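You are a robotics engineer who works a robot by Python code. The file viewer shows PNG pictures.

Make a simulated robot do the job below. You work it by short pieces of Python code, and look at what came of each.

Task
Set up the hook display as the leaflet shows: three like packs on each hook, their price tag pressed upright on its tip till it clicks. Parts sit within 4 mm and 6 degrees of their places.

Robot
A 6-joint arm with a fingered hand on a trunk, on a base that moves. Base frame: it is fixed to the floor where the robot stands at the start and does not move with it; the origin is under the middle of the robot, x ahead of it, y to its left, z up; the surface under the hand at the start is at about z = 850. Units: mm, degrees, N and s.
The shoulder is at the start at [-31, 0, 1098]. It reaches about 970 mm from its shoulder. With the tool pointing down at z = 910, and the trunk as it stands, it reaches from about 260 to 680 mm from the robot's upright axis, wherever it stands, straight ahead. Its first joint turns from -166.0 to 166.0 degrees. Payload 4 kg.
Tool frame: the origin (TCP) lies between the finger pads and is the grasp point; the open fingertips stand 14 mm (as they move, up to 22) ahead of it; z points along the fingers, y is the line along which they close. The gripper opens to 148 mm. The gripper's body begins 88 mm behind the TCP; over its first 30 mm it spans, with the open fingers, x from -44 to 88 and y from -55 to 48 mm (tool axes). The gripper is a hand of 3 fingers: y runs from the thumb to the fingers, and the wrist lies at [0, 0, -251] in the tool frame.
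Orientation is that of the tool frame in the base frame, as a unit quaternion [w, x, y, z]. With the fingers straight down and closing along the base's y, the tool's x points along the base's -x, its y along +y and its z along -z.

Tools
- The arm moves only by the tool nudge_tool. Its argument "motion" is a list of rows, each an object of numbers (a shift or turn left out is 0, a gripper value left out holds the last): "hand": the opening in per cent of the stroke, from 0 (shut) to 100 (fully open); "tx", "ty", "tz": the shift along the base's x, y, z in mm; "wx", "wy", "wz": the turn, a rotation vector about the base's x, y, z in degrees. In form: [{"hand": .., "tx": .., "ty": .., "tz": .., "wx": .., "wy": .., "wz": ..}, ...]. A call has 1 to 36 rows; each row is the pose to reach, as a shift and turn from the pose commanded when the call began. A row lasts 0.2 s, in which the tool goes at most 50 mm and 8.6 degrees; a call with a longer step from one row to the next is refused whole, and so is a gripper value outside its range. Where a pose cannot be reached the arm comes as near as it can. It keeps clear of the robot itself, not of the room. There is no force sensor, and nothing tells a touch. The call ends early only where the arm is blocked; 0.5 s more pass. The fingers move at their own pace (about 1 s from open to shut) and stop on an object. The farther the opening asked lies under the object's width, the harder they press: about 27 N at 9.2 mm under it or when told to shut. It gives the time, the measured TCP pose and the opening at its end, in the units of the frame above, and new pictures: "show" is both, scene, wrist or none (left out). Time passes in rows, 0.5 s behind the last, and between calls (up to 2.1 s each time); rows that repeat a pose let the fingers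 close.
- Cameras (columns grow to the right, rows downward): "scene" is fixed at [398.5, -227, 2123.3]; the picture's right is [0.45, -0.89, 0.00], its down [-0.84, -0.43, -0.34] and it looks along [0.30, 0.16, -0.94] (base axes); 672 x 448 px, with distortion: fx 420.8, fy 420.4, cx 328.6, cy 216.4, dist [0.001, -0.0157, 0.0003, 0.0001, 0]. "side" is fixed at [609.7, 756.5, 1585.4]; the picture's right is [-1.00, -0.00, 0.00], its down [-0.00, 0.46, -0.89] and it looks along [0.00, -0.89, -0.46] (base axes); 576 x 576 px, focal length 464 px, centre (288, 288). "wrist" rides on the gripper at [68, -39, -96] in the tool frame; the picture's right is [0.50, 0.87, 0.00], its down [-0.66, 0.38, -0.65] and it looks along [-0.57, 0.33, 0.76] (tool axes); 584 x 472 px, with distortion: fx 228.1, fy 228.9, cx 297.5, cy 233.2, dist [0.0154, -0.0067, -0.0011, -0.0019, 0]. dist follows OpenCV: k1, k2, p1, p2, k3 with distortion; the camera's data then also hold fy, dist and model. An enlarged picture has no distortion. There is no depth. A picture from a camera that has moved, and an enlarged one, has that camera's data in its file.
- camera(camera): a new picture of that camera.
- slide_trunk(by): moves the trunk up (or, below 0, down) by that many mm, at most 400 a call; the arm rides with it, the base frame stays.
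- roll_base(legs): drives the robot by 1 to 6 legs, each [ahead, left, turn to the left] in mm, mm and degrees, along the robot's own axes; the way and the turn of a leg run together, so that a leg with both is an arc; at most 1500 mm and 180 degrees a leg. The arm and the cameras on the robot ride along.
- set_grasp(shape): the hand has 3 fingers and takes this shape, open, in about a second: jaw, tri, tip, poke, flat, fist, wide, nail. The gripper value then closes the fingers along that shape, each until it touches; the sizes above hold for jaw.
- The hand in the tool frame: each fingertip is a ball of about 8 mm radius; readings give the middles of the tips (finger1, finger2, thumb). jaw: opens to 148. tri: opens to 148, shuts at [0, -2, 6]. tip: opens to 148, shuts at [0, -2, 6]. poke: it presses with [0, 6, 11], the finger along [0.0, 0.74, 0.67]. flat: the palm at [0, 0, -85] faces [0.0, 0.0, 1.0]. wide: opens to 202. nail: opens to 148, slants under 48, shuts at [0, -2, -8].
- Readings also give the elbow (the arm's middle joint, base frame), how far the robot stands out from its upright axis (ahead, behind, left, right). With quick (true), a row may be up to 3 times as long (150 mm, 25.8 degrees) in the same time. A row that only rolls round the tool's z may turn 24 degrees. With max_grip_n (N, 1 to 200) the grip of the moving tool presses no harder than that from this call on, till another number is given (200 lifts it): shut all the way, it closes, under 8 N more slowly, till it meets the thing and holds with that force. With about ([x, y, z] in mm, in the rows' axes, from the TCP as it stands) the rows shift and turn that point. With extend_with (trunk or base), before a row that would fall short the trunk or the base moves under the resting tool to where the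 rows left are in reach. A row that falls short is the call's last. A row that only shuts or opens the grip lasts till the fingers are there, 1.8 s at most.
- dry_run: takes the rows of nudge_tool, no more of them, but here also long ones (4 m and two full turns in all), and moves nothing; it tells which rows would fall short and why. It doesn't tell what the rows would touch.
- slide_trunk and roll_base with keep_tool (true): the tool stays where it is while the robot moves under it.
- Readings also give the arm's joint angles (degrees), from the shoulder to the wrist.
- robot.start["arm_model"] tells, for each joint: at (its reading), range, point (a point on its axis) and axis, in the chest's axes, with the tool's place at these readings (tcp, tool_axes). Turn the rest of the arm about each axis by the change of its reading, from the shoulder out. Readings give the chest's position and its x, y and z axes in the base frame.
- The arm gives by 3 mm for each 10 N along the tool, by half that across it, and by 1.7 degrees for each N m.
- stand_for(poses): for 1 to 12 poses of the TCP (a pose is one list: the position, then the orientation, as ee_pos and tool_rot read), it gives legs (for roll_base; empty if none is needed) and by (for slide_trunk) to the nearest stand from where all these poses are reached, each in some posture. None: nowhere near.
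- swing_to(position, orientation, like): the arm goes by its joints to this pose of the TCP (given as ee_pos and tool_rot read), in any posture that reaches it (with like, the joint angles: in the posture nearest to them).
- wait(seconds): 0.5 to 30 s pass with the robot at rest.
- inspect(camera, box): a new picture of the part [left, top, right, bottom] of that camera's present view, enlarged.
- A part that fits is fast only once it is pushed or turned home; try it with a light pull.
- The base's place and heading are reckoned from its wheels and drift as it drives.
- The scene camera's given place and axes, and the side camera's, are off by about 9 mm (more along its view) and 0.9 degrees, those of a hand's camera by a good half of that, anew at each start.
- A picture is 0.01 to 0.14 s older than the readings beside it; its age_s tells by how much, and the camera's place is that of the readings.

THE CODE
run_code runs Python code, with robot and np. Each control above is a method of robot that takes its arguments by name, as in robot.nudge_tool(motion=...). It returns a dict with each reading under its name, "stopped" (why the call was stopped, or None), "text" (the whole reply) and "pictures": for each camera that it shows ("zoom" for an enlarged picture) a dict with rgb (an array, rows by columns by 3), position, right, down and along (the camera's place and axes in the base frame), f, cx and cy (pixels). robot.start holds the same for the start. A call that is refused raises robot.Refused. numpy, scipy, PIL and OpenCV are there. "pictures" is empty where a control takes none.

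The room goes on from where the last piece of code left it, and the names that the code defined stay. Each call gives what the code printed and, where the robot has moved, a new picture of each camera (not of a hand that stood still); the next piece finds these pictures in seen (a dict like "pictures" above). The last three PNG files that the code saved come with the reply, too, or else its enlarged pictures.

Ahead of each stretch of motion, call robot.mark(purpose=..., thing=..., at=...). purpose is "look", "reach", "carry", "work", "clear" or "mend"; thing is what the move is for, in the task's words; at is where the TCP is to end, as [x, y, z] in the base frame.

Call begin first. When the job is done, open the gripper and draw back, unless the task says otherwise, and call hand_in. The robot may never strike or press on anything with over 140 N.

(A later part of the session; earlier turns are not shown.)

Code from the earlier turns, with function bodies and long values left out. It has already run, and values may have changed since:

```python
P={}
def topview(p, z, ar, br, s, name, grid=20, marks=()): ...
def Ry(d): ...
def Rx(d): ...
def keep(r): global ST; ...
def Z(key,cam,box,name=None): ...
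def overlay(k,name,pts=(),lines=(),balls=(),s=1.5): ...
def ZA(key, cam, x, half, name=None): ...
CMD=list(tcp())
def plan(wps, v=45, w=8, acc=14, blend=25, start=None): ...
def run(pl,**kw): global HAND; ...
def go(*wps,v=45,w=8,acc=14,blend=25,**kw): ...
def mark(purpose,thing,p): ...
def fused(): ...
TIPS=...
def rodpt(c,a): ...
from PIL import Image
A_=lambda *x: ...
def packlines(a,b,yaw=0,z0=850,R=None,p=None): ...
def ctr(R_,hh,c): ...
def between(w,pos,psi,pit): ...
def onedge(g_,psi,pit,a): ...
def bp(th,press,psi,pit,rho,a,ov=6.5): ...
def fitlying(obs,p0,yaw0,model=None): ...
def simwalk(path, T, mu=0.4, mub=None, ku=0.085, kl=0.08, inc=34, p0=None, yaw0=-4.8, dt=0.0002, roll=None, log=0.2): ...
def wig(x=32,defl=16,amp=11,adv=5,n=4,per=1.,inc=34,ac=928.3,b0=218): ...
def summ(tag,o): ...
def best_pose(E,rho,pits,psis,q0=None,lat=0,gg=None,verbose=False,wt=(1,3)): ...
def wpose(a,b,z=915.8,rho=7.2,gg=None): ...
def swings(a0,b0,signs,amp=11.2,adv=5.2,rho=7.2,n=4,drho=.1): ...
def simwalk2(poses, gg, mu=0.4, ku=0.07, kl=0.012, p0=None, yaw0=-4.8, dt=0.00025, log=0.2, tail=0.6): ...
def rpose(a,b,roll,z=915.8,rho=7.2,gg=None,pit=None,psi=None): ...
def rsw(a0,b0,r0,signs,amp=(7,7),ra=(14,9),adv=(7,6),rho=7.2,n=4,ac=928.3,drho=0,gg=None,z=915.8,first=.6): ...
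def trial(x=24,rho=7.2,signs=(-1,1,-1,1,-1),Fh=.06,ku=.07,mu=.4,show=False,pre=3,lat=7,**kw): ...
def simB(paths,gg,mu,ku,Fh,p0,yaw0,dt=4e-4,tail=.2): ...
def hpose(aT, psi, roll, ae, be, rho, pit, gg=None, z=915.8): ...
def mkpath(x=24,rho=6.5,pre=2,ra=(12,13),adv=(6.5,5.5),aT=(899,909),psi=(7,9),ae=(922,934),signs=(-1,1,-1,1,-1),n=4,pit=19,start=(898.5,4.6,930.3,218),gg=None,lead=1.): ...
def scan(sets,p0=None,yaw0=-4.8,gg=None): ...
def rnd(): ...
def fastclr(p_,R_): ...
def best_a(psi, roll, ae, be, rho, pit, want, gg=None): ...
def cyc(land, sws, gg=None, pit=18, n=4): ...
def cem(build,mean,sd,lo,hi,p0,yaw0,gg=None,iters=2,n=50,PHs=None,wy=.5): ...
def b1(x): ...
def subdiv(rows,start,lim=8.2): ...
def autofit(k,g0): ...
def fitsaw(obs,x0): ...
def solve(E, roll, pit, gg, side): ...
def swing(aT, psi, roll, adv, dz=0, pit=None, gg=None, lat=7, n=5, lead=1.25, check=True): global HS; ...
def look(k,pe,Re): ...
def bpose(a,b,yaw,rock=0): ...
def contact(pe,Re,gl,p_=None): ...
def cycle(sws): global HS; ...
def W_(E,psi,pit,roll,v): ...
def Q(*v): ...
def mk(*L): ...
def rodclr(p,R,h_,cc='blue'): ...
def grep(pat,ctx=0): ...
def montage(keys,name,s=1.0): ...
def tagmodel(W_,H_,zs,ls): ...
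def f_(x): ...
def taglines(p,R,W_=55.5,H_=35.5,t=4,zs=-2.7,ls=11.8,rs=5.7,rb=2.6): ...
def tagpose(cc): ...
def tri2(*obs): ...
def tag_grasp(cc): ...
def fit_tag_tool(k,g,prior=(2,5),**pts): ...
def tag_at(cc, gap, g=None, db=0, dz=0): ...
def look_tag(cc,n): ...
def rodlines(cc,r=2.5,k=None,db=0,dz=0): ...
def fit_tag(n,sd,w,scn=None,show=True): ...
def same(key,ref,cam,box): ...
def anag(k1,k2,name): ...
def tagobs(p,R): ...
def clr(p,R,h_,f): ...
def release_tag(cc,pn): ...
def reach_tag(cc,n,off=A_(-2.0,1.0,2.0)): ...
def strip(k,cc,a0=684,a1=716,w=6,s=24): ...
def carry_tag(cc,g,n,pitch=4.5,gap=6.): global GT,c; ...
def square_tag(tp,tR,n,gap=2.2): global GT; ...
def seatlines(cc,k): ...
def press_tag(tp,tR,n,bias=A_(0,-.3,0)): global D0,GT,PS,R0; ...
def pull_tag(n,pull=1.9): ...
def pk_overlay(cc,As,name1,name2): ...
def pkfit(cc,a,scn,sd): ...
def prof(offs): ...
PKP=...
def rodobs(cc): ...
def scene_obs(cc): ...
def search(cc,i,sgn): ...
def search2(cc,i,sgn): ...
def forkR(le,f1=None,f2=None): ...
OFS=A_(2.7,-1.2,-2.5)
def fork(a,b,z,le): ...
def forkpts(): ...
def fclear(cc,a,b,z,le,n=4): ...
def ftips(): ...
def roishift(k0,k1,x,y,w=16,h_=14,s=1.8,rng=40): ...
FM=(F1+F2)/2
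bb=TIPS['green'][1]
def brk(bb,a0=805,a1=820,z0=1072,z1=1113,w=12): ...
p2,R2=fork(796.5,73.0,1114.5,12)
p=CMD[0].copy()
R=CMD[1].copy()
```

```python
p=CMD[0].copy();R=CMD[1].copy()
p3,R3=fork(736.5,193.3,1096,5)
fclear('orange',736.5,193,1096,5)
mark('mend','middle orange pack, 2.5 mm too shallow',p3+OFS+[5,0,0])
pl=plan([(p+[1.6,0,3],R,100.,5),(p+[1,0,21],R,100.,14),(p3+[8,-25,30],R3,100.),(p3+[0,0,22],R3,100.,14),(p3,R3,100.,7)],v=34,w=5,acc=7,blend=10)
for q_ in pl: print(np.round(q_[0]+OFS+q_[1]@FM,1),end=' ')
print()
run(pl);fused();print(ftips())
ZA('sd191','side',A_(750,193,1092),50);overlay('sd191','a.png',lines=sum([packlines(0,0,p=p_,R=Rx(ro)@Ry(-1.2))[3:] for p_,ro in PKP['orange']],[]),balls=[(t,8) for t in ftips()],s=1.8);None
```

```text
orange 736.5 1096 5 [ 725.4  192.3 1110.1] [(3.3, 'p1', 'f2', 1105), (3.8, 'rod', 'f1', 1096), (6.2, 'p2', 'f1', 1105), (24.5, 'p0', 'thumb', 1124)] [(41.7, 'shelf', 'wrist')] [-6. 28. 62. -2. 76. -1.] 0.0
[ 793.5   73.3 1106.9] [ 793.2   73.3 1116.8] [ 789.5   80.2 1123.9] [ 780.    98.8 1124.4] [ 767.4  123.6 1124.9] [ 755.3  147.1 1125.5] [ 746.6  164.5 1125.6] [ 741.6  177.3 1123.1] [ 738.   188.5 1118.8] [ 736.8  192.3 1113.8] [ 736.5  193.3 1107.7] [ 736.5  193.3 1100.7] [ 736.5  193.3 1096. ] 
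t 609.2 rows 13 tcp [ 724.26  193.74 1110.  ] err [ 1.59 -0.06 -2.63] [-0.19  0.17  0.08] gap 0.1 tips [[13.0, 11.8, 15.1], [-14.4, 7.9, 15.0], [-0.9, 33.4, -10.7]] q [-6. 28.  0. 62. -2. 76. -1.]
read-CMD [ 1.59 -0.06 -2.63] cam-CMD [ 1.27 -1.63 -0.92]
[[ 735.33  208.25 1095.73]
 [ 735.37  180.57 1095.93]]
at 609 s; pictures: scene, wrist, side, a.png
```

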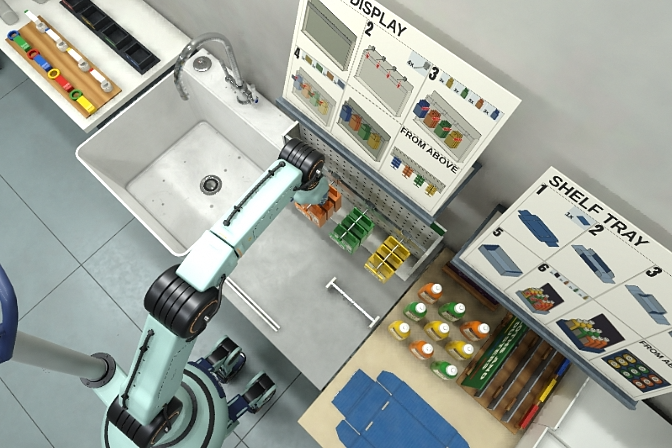

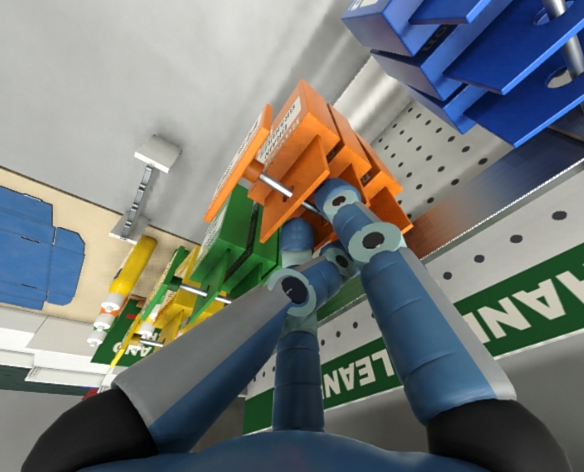

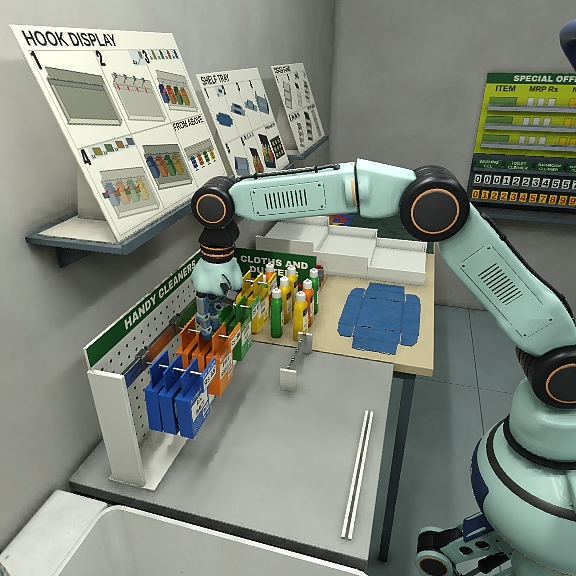

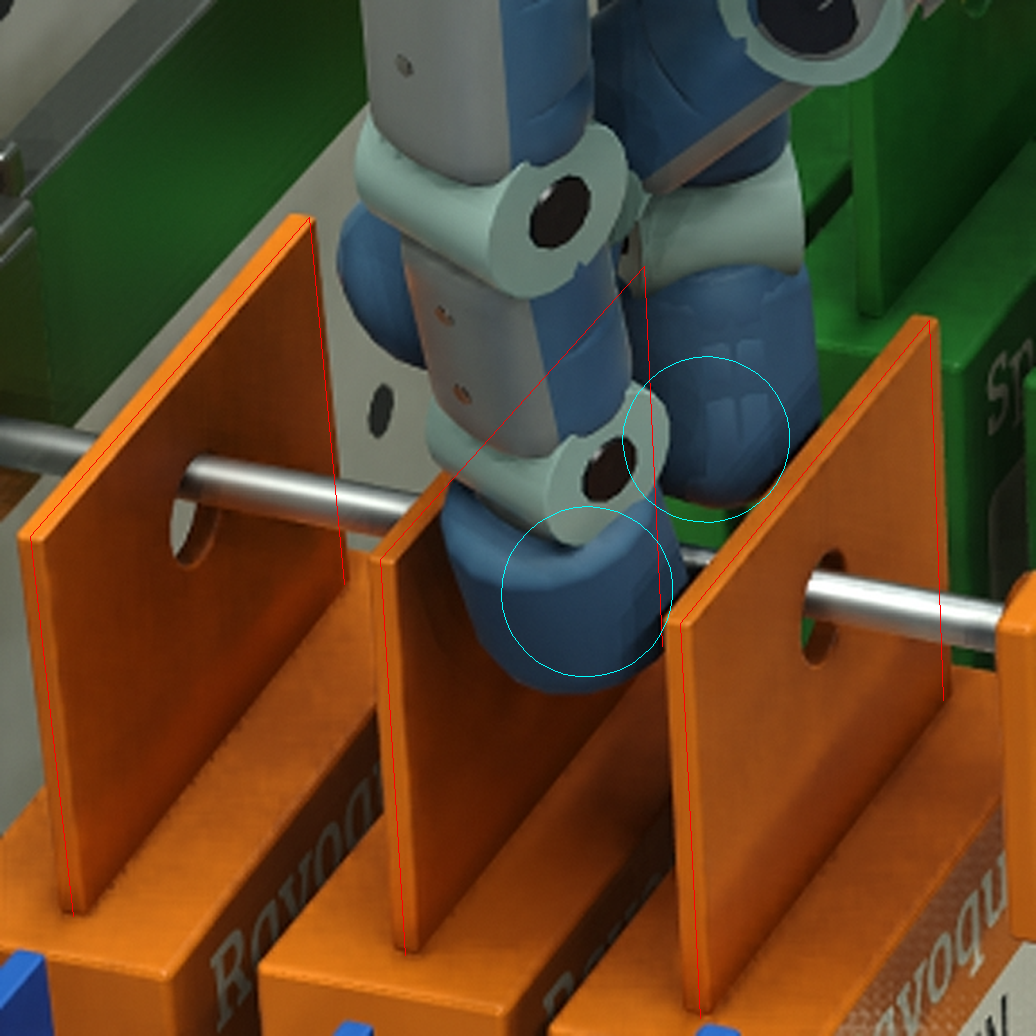

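```python
p=CMD[0].copy();R=CMD[1].copy()
run([(p+d,R,100.) for d in (A_(1.8,0,0),A_(3.3,0,0),A_(4.5,0,.2),A_(5.4,0,.4))]);print(ftips())
ZA('sd192','side',A_(750,193,1092),50);anag('sd191','sd192','a.png')
print([roishift('sd191','sd192',*xy) for xy in ((392,720),(402,900),(690,800),(50,700))])
```

```text
t 610.3 rows 4 tcp [ 730.3   193.97 1111.5 ] err [ 2.23  0.17 -1.53] [ 0.07  0.14 -0.07] gap 0.1 tips [[13.0, 11.8, 15.1], [-14.4, 7.9, 15.0], [-0.9, 33.4, -10.7]] q [-6. 29.  0. 59. -2. 78. -1.]
[[ 741.41  208.51 1097.31]
 [ 741.38  180.84 1097.37]]
[np.float32(-0.14), np.float32(-0.25), np.float32(-0.02), np.float32(-0.03)]
at 610 s; pictures: scene, wrist, side, a.png
```

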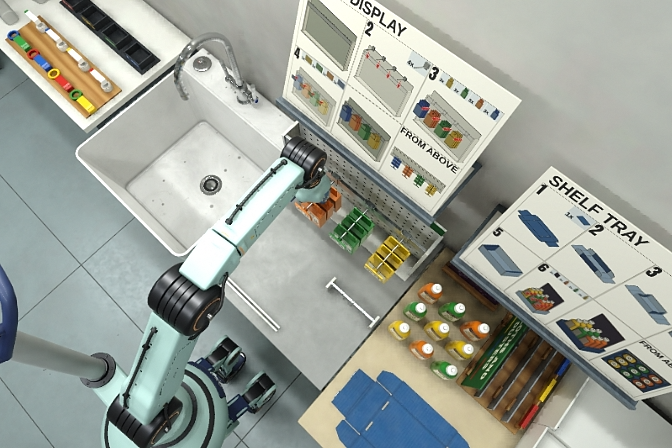

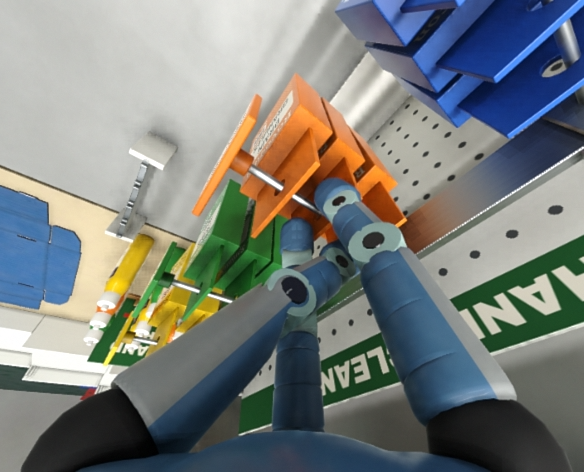

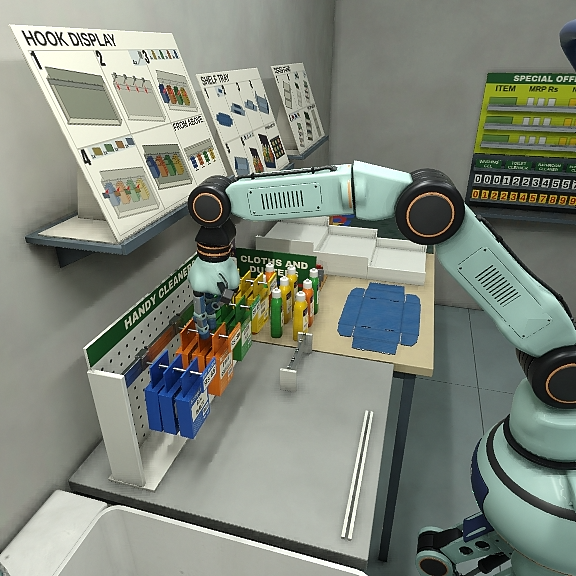

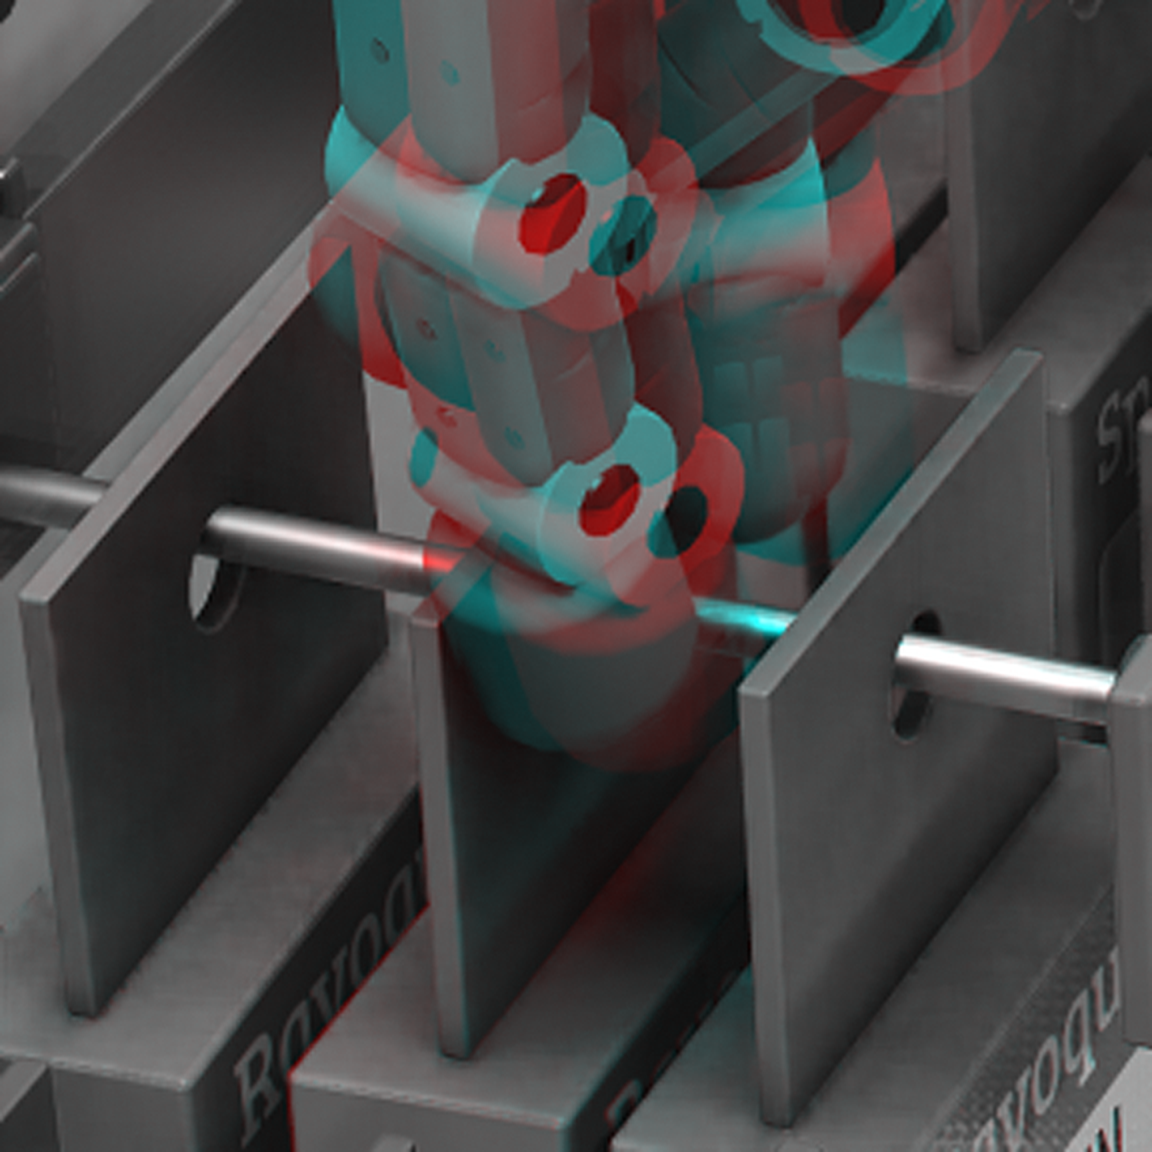

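```python
p=CMD[0].copy();R=CMD[1].copy()
run([(p+d,R,100.) for d in (A_(1.1,0,.1),A_(2.0,0,.3))]);print(ftips())
ZA('sd193','side',A_(750,193,1092),50);anag('sd191','sd193','a.png')
print([roishift('sd191','sd193',*xy) for xy in ((392,720),(402,900),(690,800),(50,700))])
```

```text
t 611.0 rows 2 tcp [ 731.98  193.48 1112.3 ] err [ 1.9  -0.32 -1.03] [ 0.07  0.14 -0.07] gap 0.1 tips [[13.0, 11.8, 15.1], [-14.4, 7.9, 15.0], [-0.9, 33.4, -10.7]] q [-6. 30.  0. 59. -2. 78. -1.]
[[ 743.09  208.02 1098.11]
 [ 743.06  180.35 1098.17]]
[np.float32(0.85), np.float32(0.61), np.float32(-0.06), np.float32(-0.05)]
at 611 s; pictures: scene, wrist, side, a.png
```

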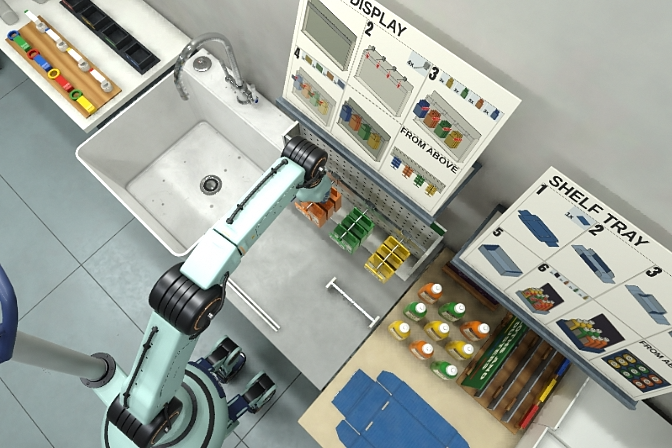

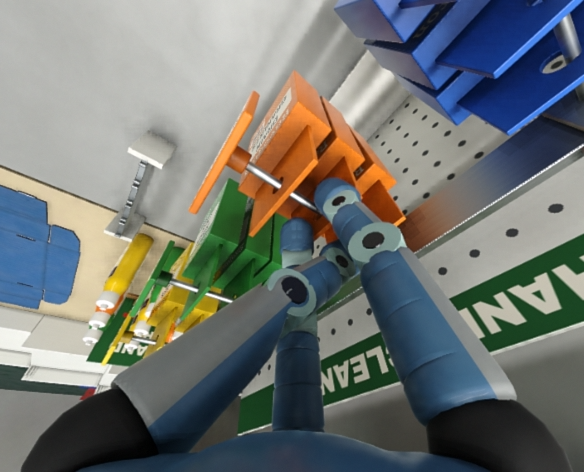

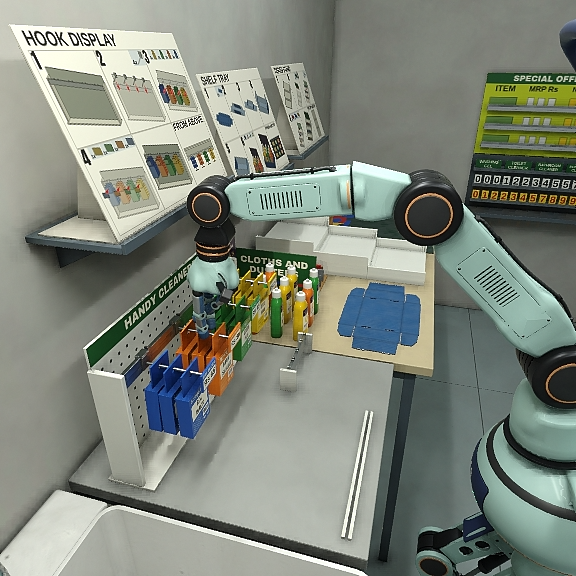

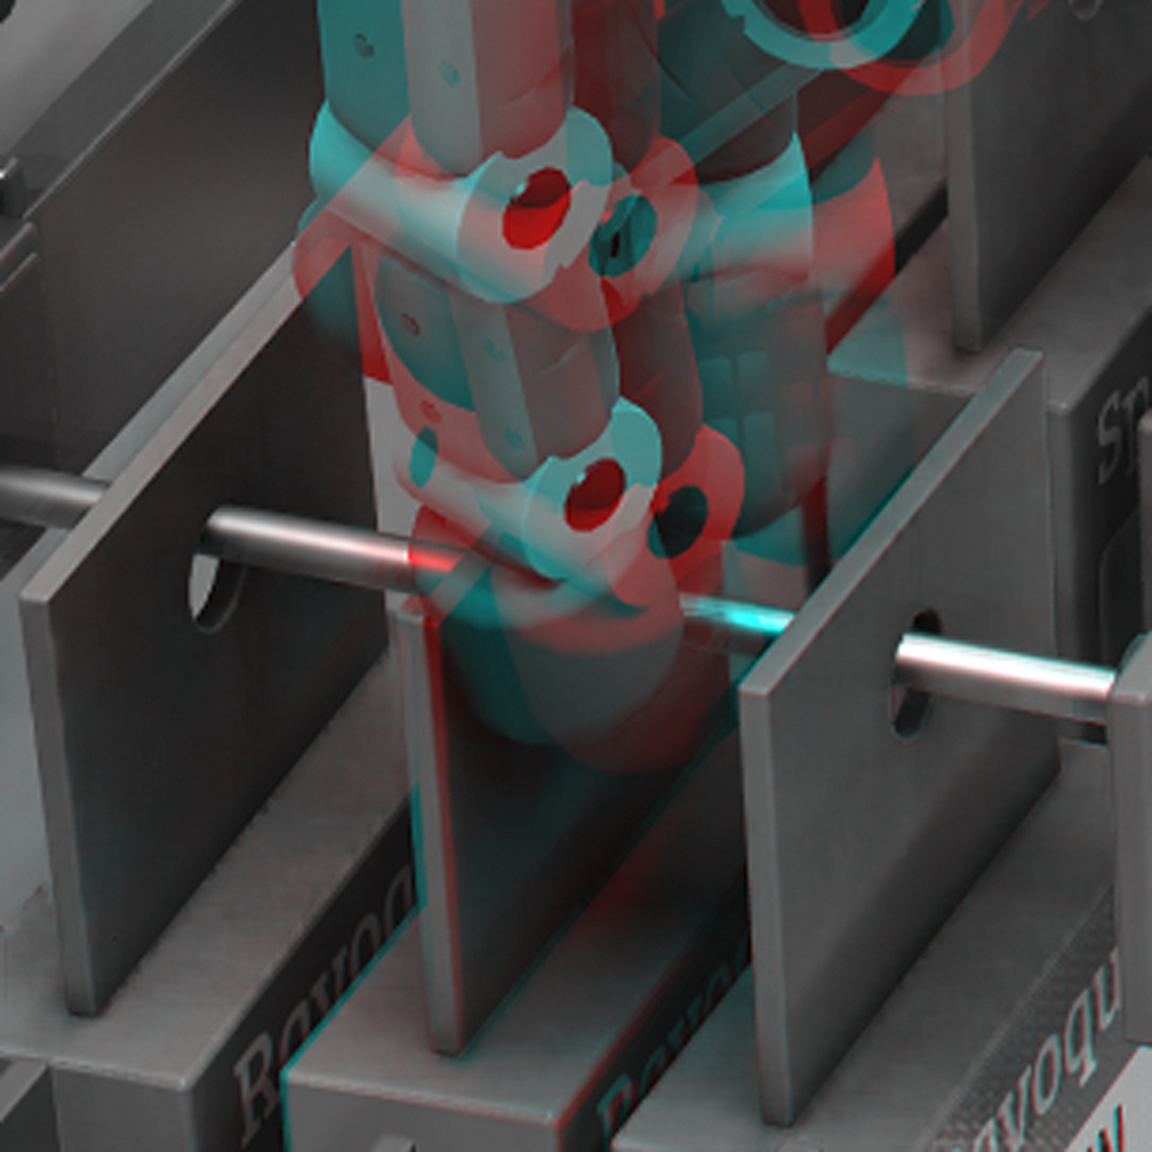

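```python
p=CMD[0].copy();R=CMD[1].copy()
pe=A_(560,170,1160)
mark('clear','hook display',pe)
pl=plan([(p+[-5,0,2],R,100.,6),(p+[-7,0,30],R,100.,16),(p+[-45,0,48],R,100.),(pe,R,100.)],v=42,w=6,acc=9,blend=14)
for q_ in pl: print(np.round(q_[0]+OFS+q_[1]@FM,1),end=' ')
print()
run(pl)
r=keep(robot.set_grasp(shape='jaw'));SHAPE='jaw';HAND=100.;print(r['finger_gap'],r['fingertips'])
ims=[]
for cc in ('blue','orange','green','yellow'):
    ZA('ff'+cc,'scene',rodpt(cc,745),72);b=TIPS[cc][1]
    topview(P['ff'+cc],1102.5,(672,826),(b-50,b+50),5,'o.png',grid=10,marks=[(x,b+s*29.6) for x in (784.3,753.2,722.2) for s in (1,-1)])
    ims.append(np.asarray(Image.open('o.png').convert('RGB')))
Image.fromarray(np.hstack(ims[:2])).save('a.png');Image.fromarray(np.hstack(ims[2:])).save('b.png')
```

```text
[ 739.7  193.3 1098.8] [ 738.3  193.3 1107.1] [ 736.3  193.3 1120.9] [ 726.7  193.3 1131.5] [ 705.3  193.1 1141.3] [ 675.3  188.8 1144.4] [ 640.5  182.2 1144.1] [ 612.6  176.9 1143.8] [ 592.1  173.  1143.6] [ 579.2  170.5 1143.4] [ 573.8  169.5 1143.4] 
t 613.8 rows 11 tcp [ 563.63  169.31 1159.1 ] err [ 3.63 -0.69 -0.9 ] [-0.09  0.1   0.09] gap 0.1 tips [[13.0, 11.8, 15.1], [-14.4, 7.9, 15.0], [0.2, 32.6, -10.4]] q [-6.  0.  0. 96. -2. 70. -2.]
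147.5 [[69.0, 40.0, 7.4], [-69.0, 39.8, 6.4], [0.1, -76.6, 9.1]]
at 615 s; pictures: scene, wrist, side, o.png, a.png, b.png
```

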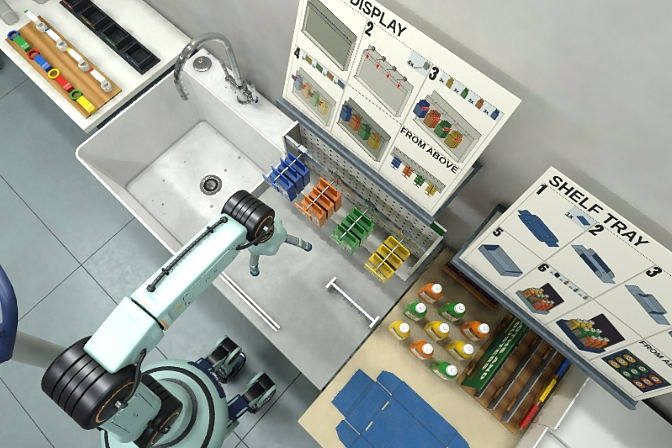

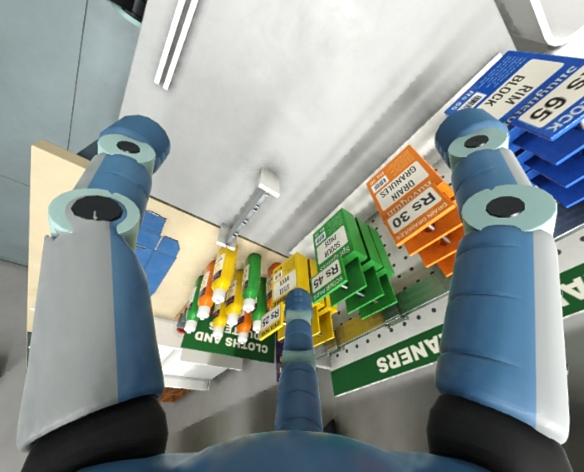

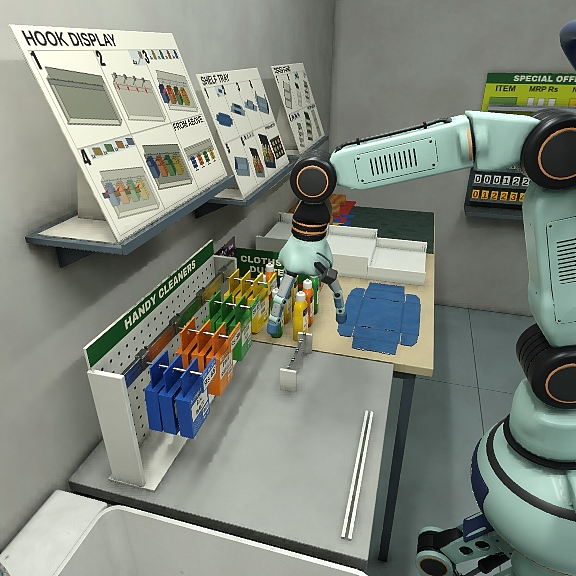

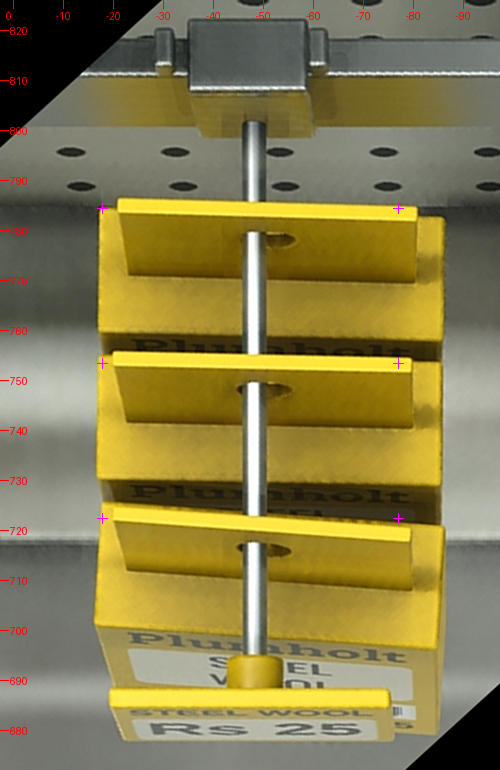

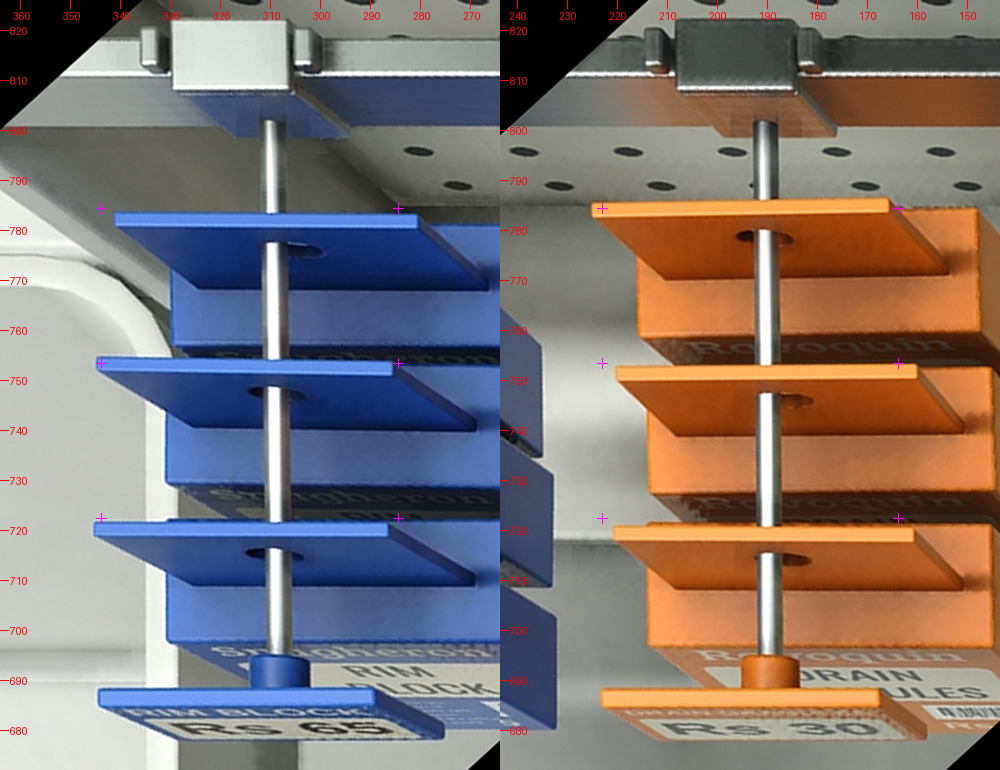

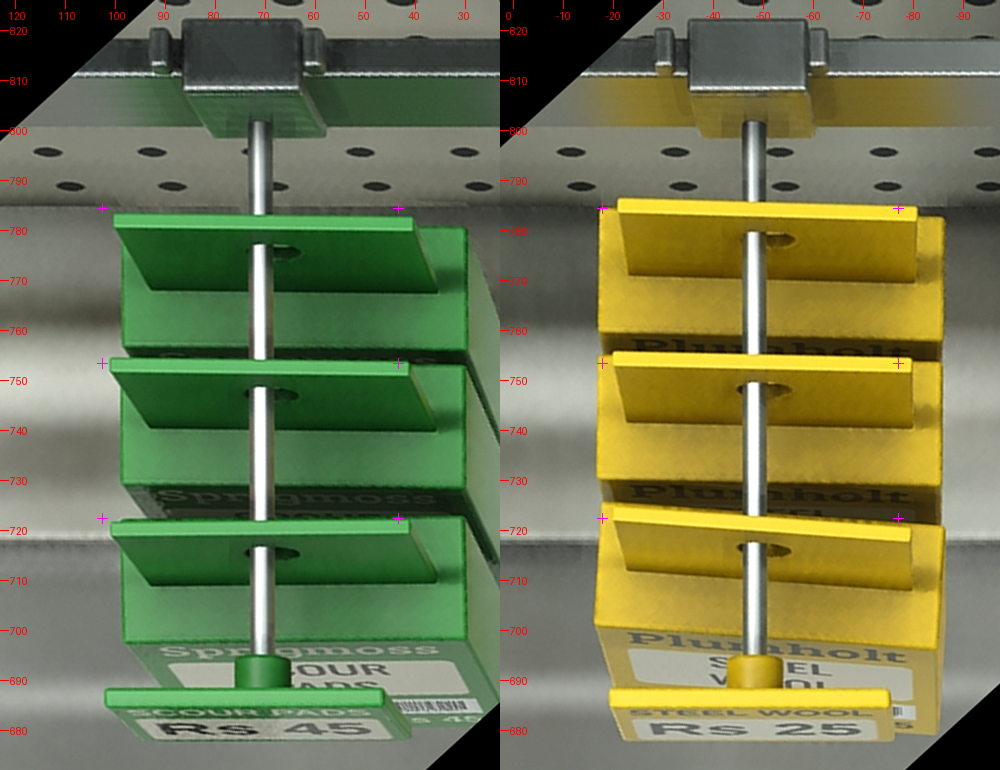

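```python
ims=[]
for cc in ('blue','orange','green','yellow'):
    k='tg'+cc;ZA(k,'side',TIPS[cc]+[10,0,0],42);ims.append(np.asarray(overlay(k,'o.png',lines=seatlines(cc,k),s=1.2).convert('RGB')))
Image.fromarray(np.vstack([np.hstack(ims[:2]),np.hstack(ims[2:])])).save('a.png')
s0=P['sc0']['rgb'];s1=robot.camera(camera='scene')['pictures']['scene']['rgb']
d0=P['sd0']['rgb'];d1=robot.camera(camera='side')['pictures']['side']['rgb']
def an(a_,b_,s=2):
    a_,b_=[np.asarray(Image.fromarray(x).convert('L').resize((x.shape[1]*s,x.shape[0]*s),Image.LANCZOS)) for x in (a_,b_)];return Image.fromarray(np.dstack([a_,b_,b_]))
an(s0,s1).save('b.png');an(d0,d1).save('c.png')
```

```text
at 615 s; pictures: a.png, b.png, c.png
```

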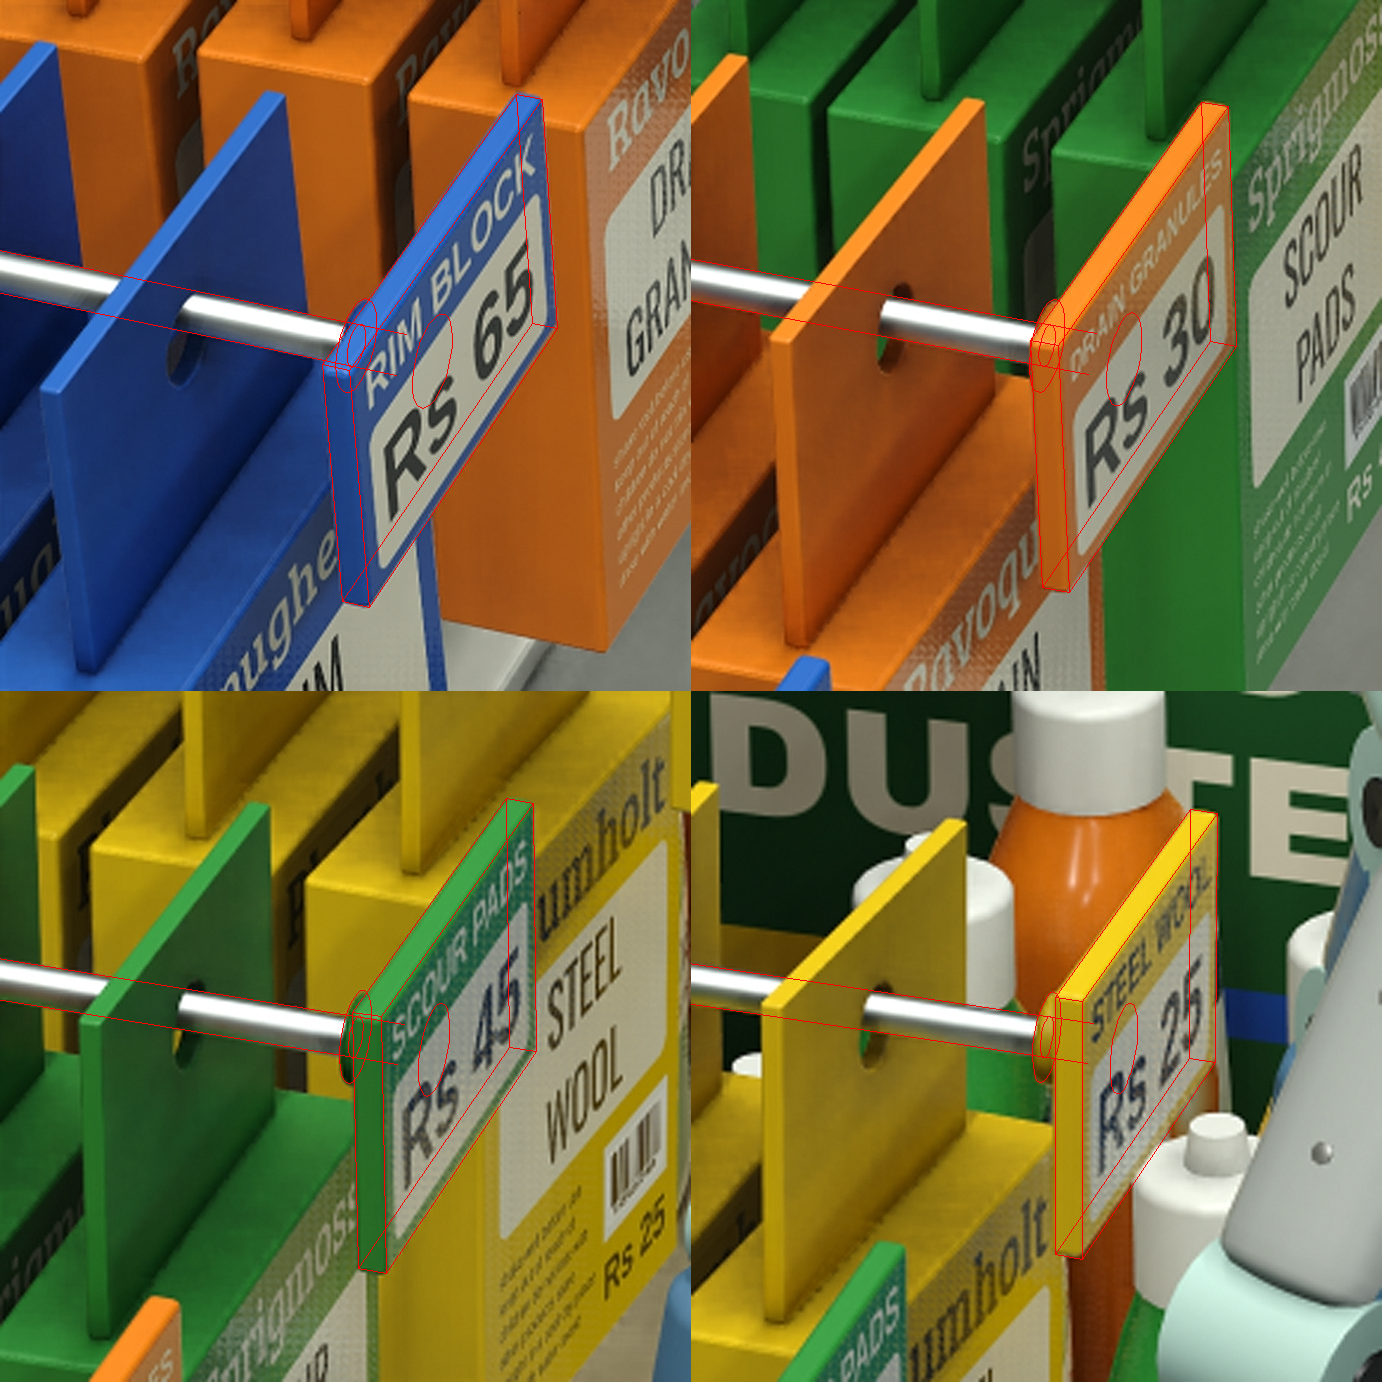

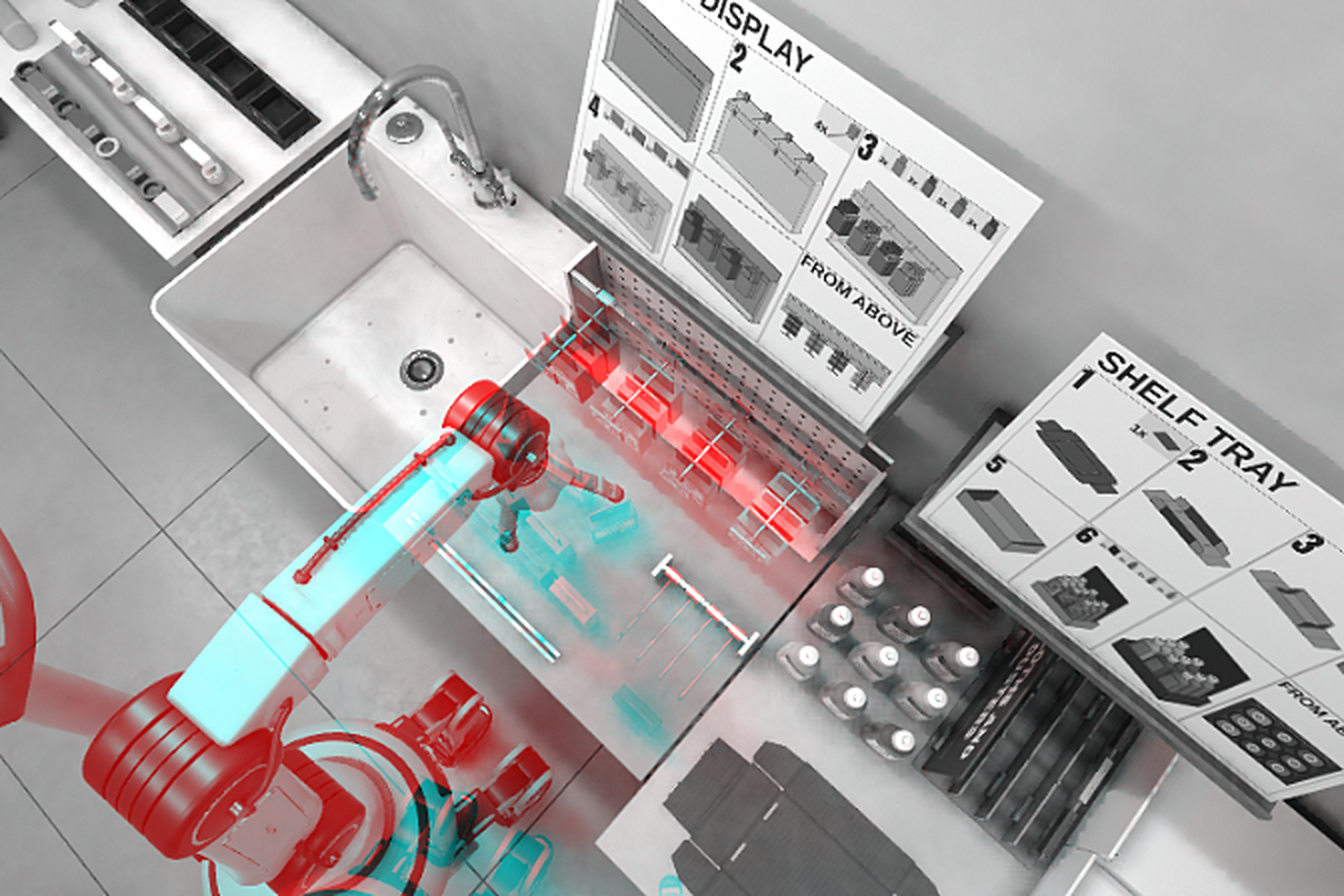

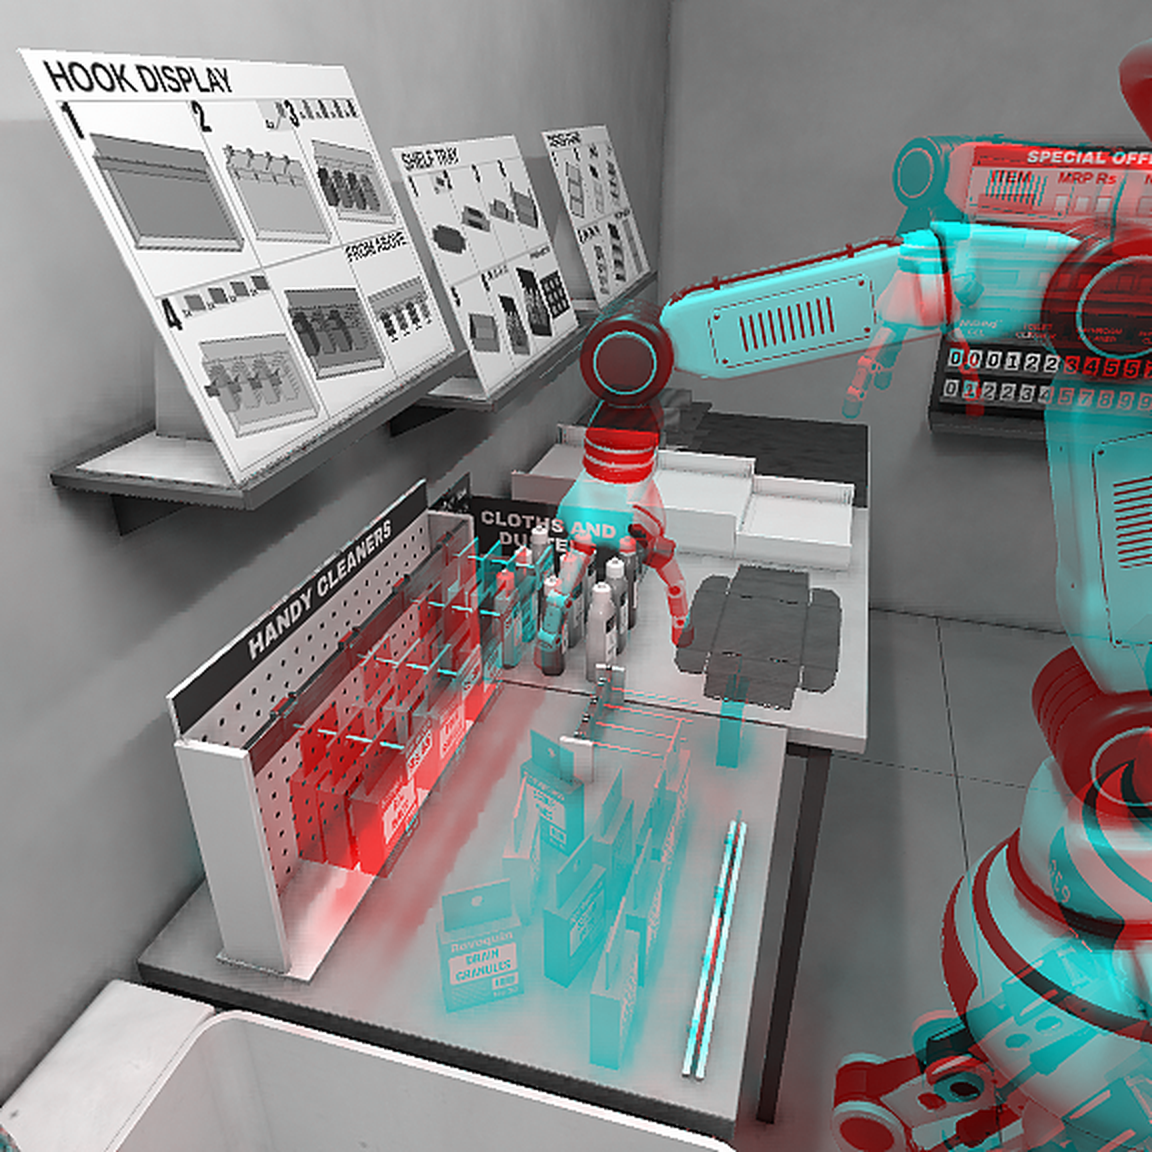

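Request:
hand_in()

```text
Handed in.
```

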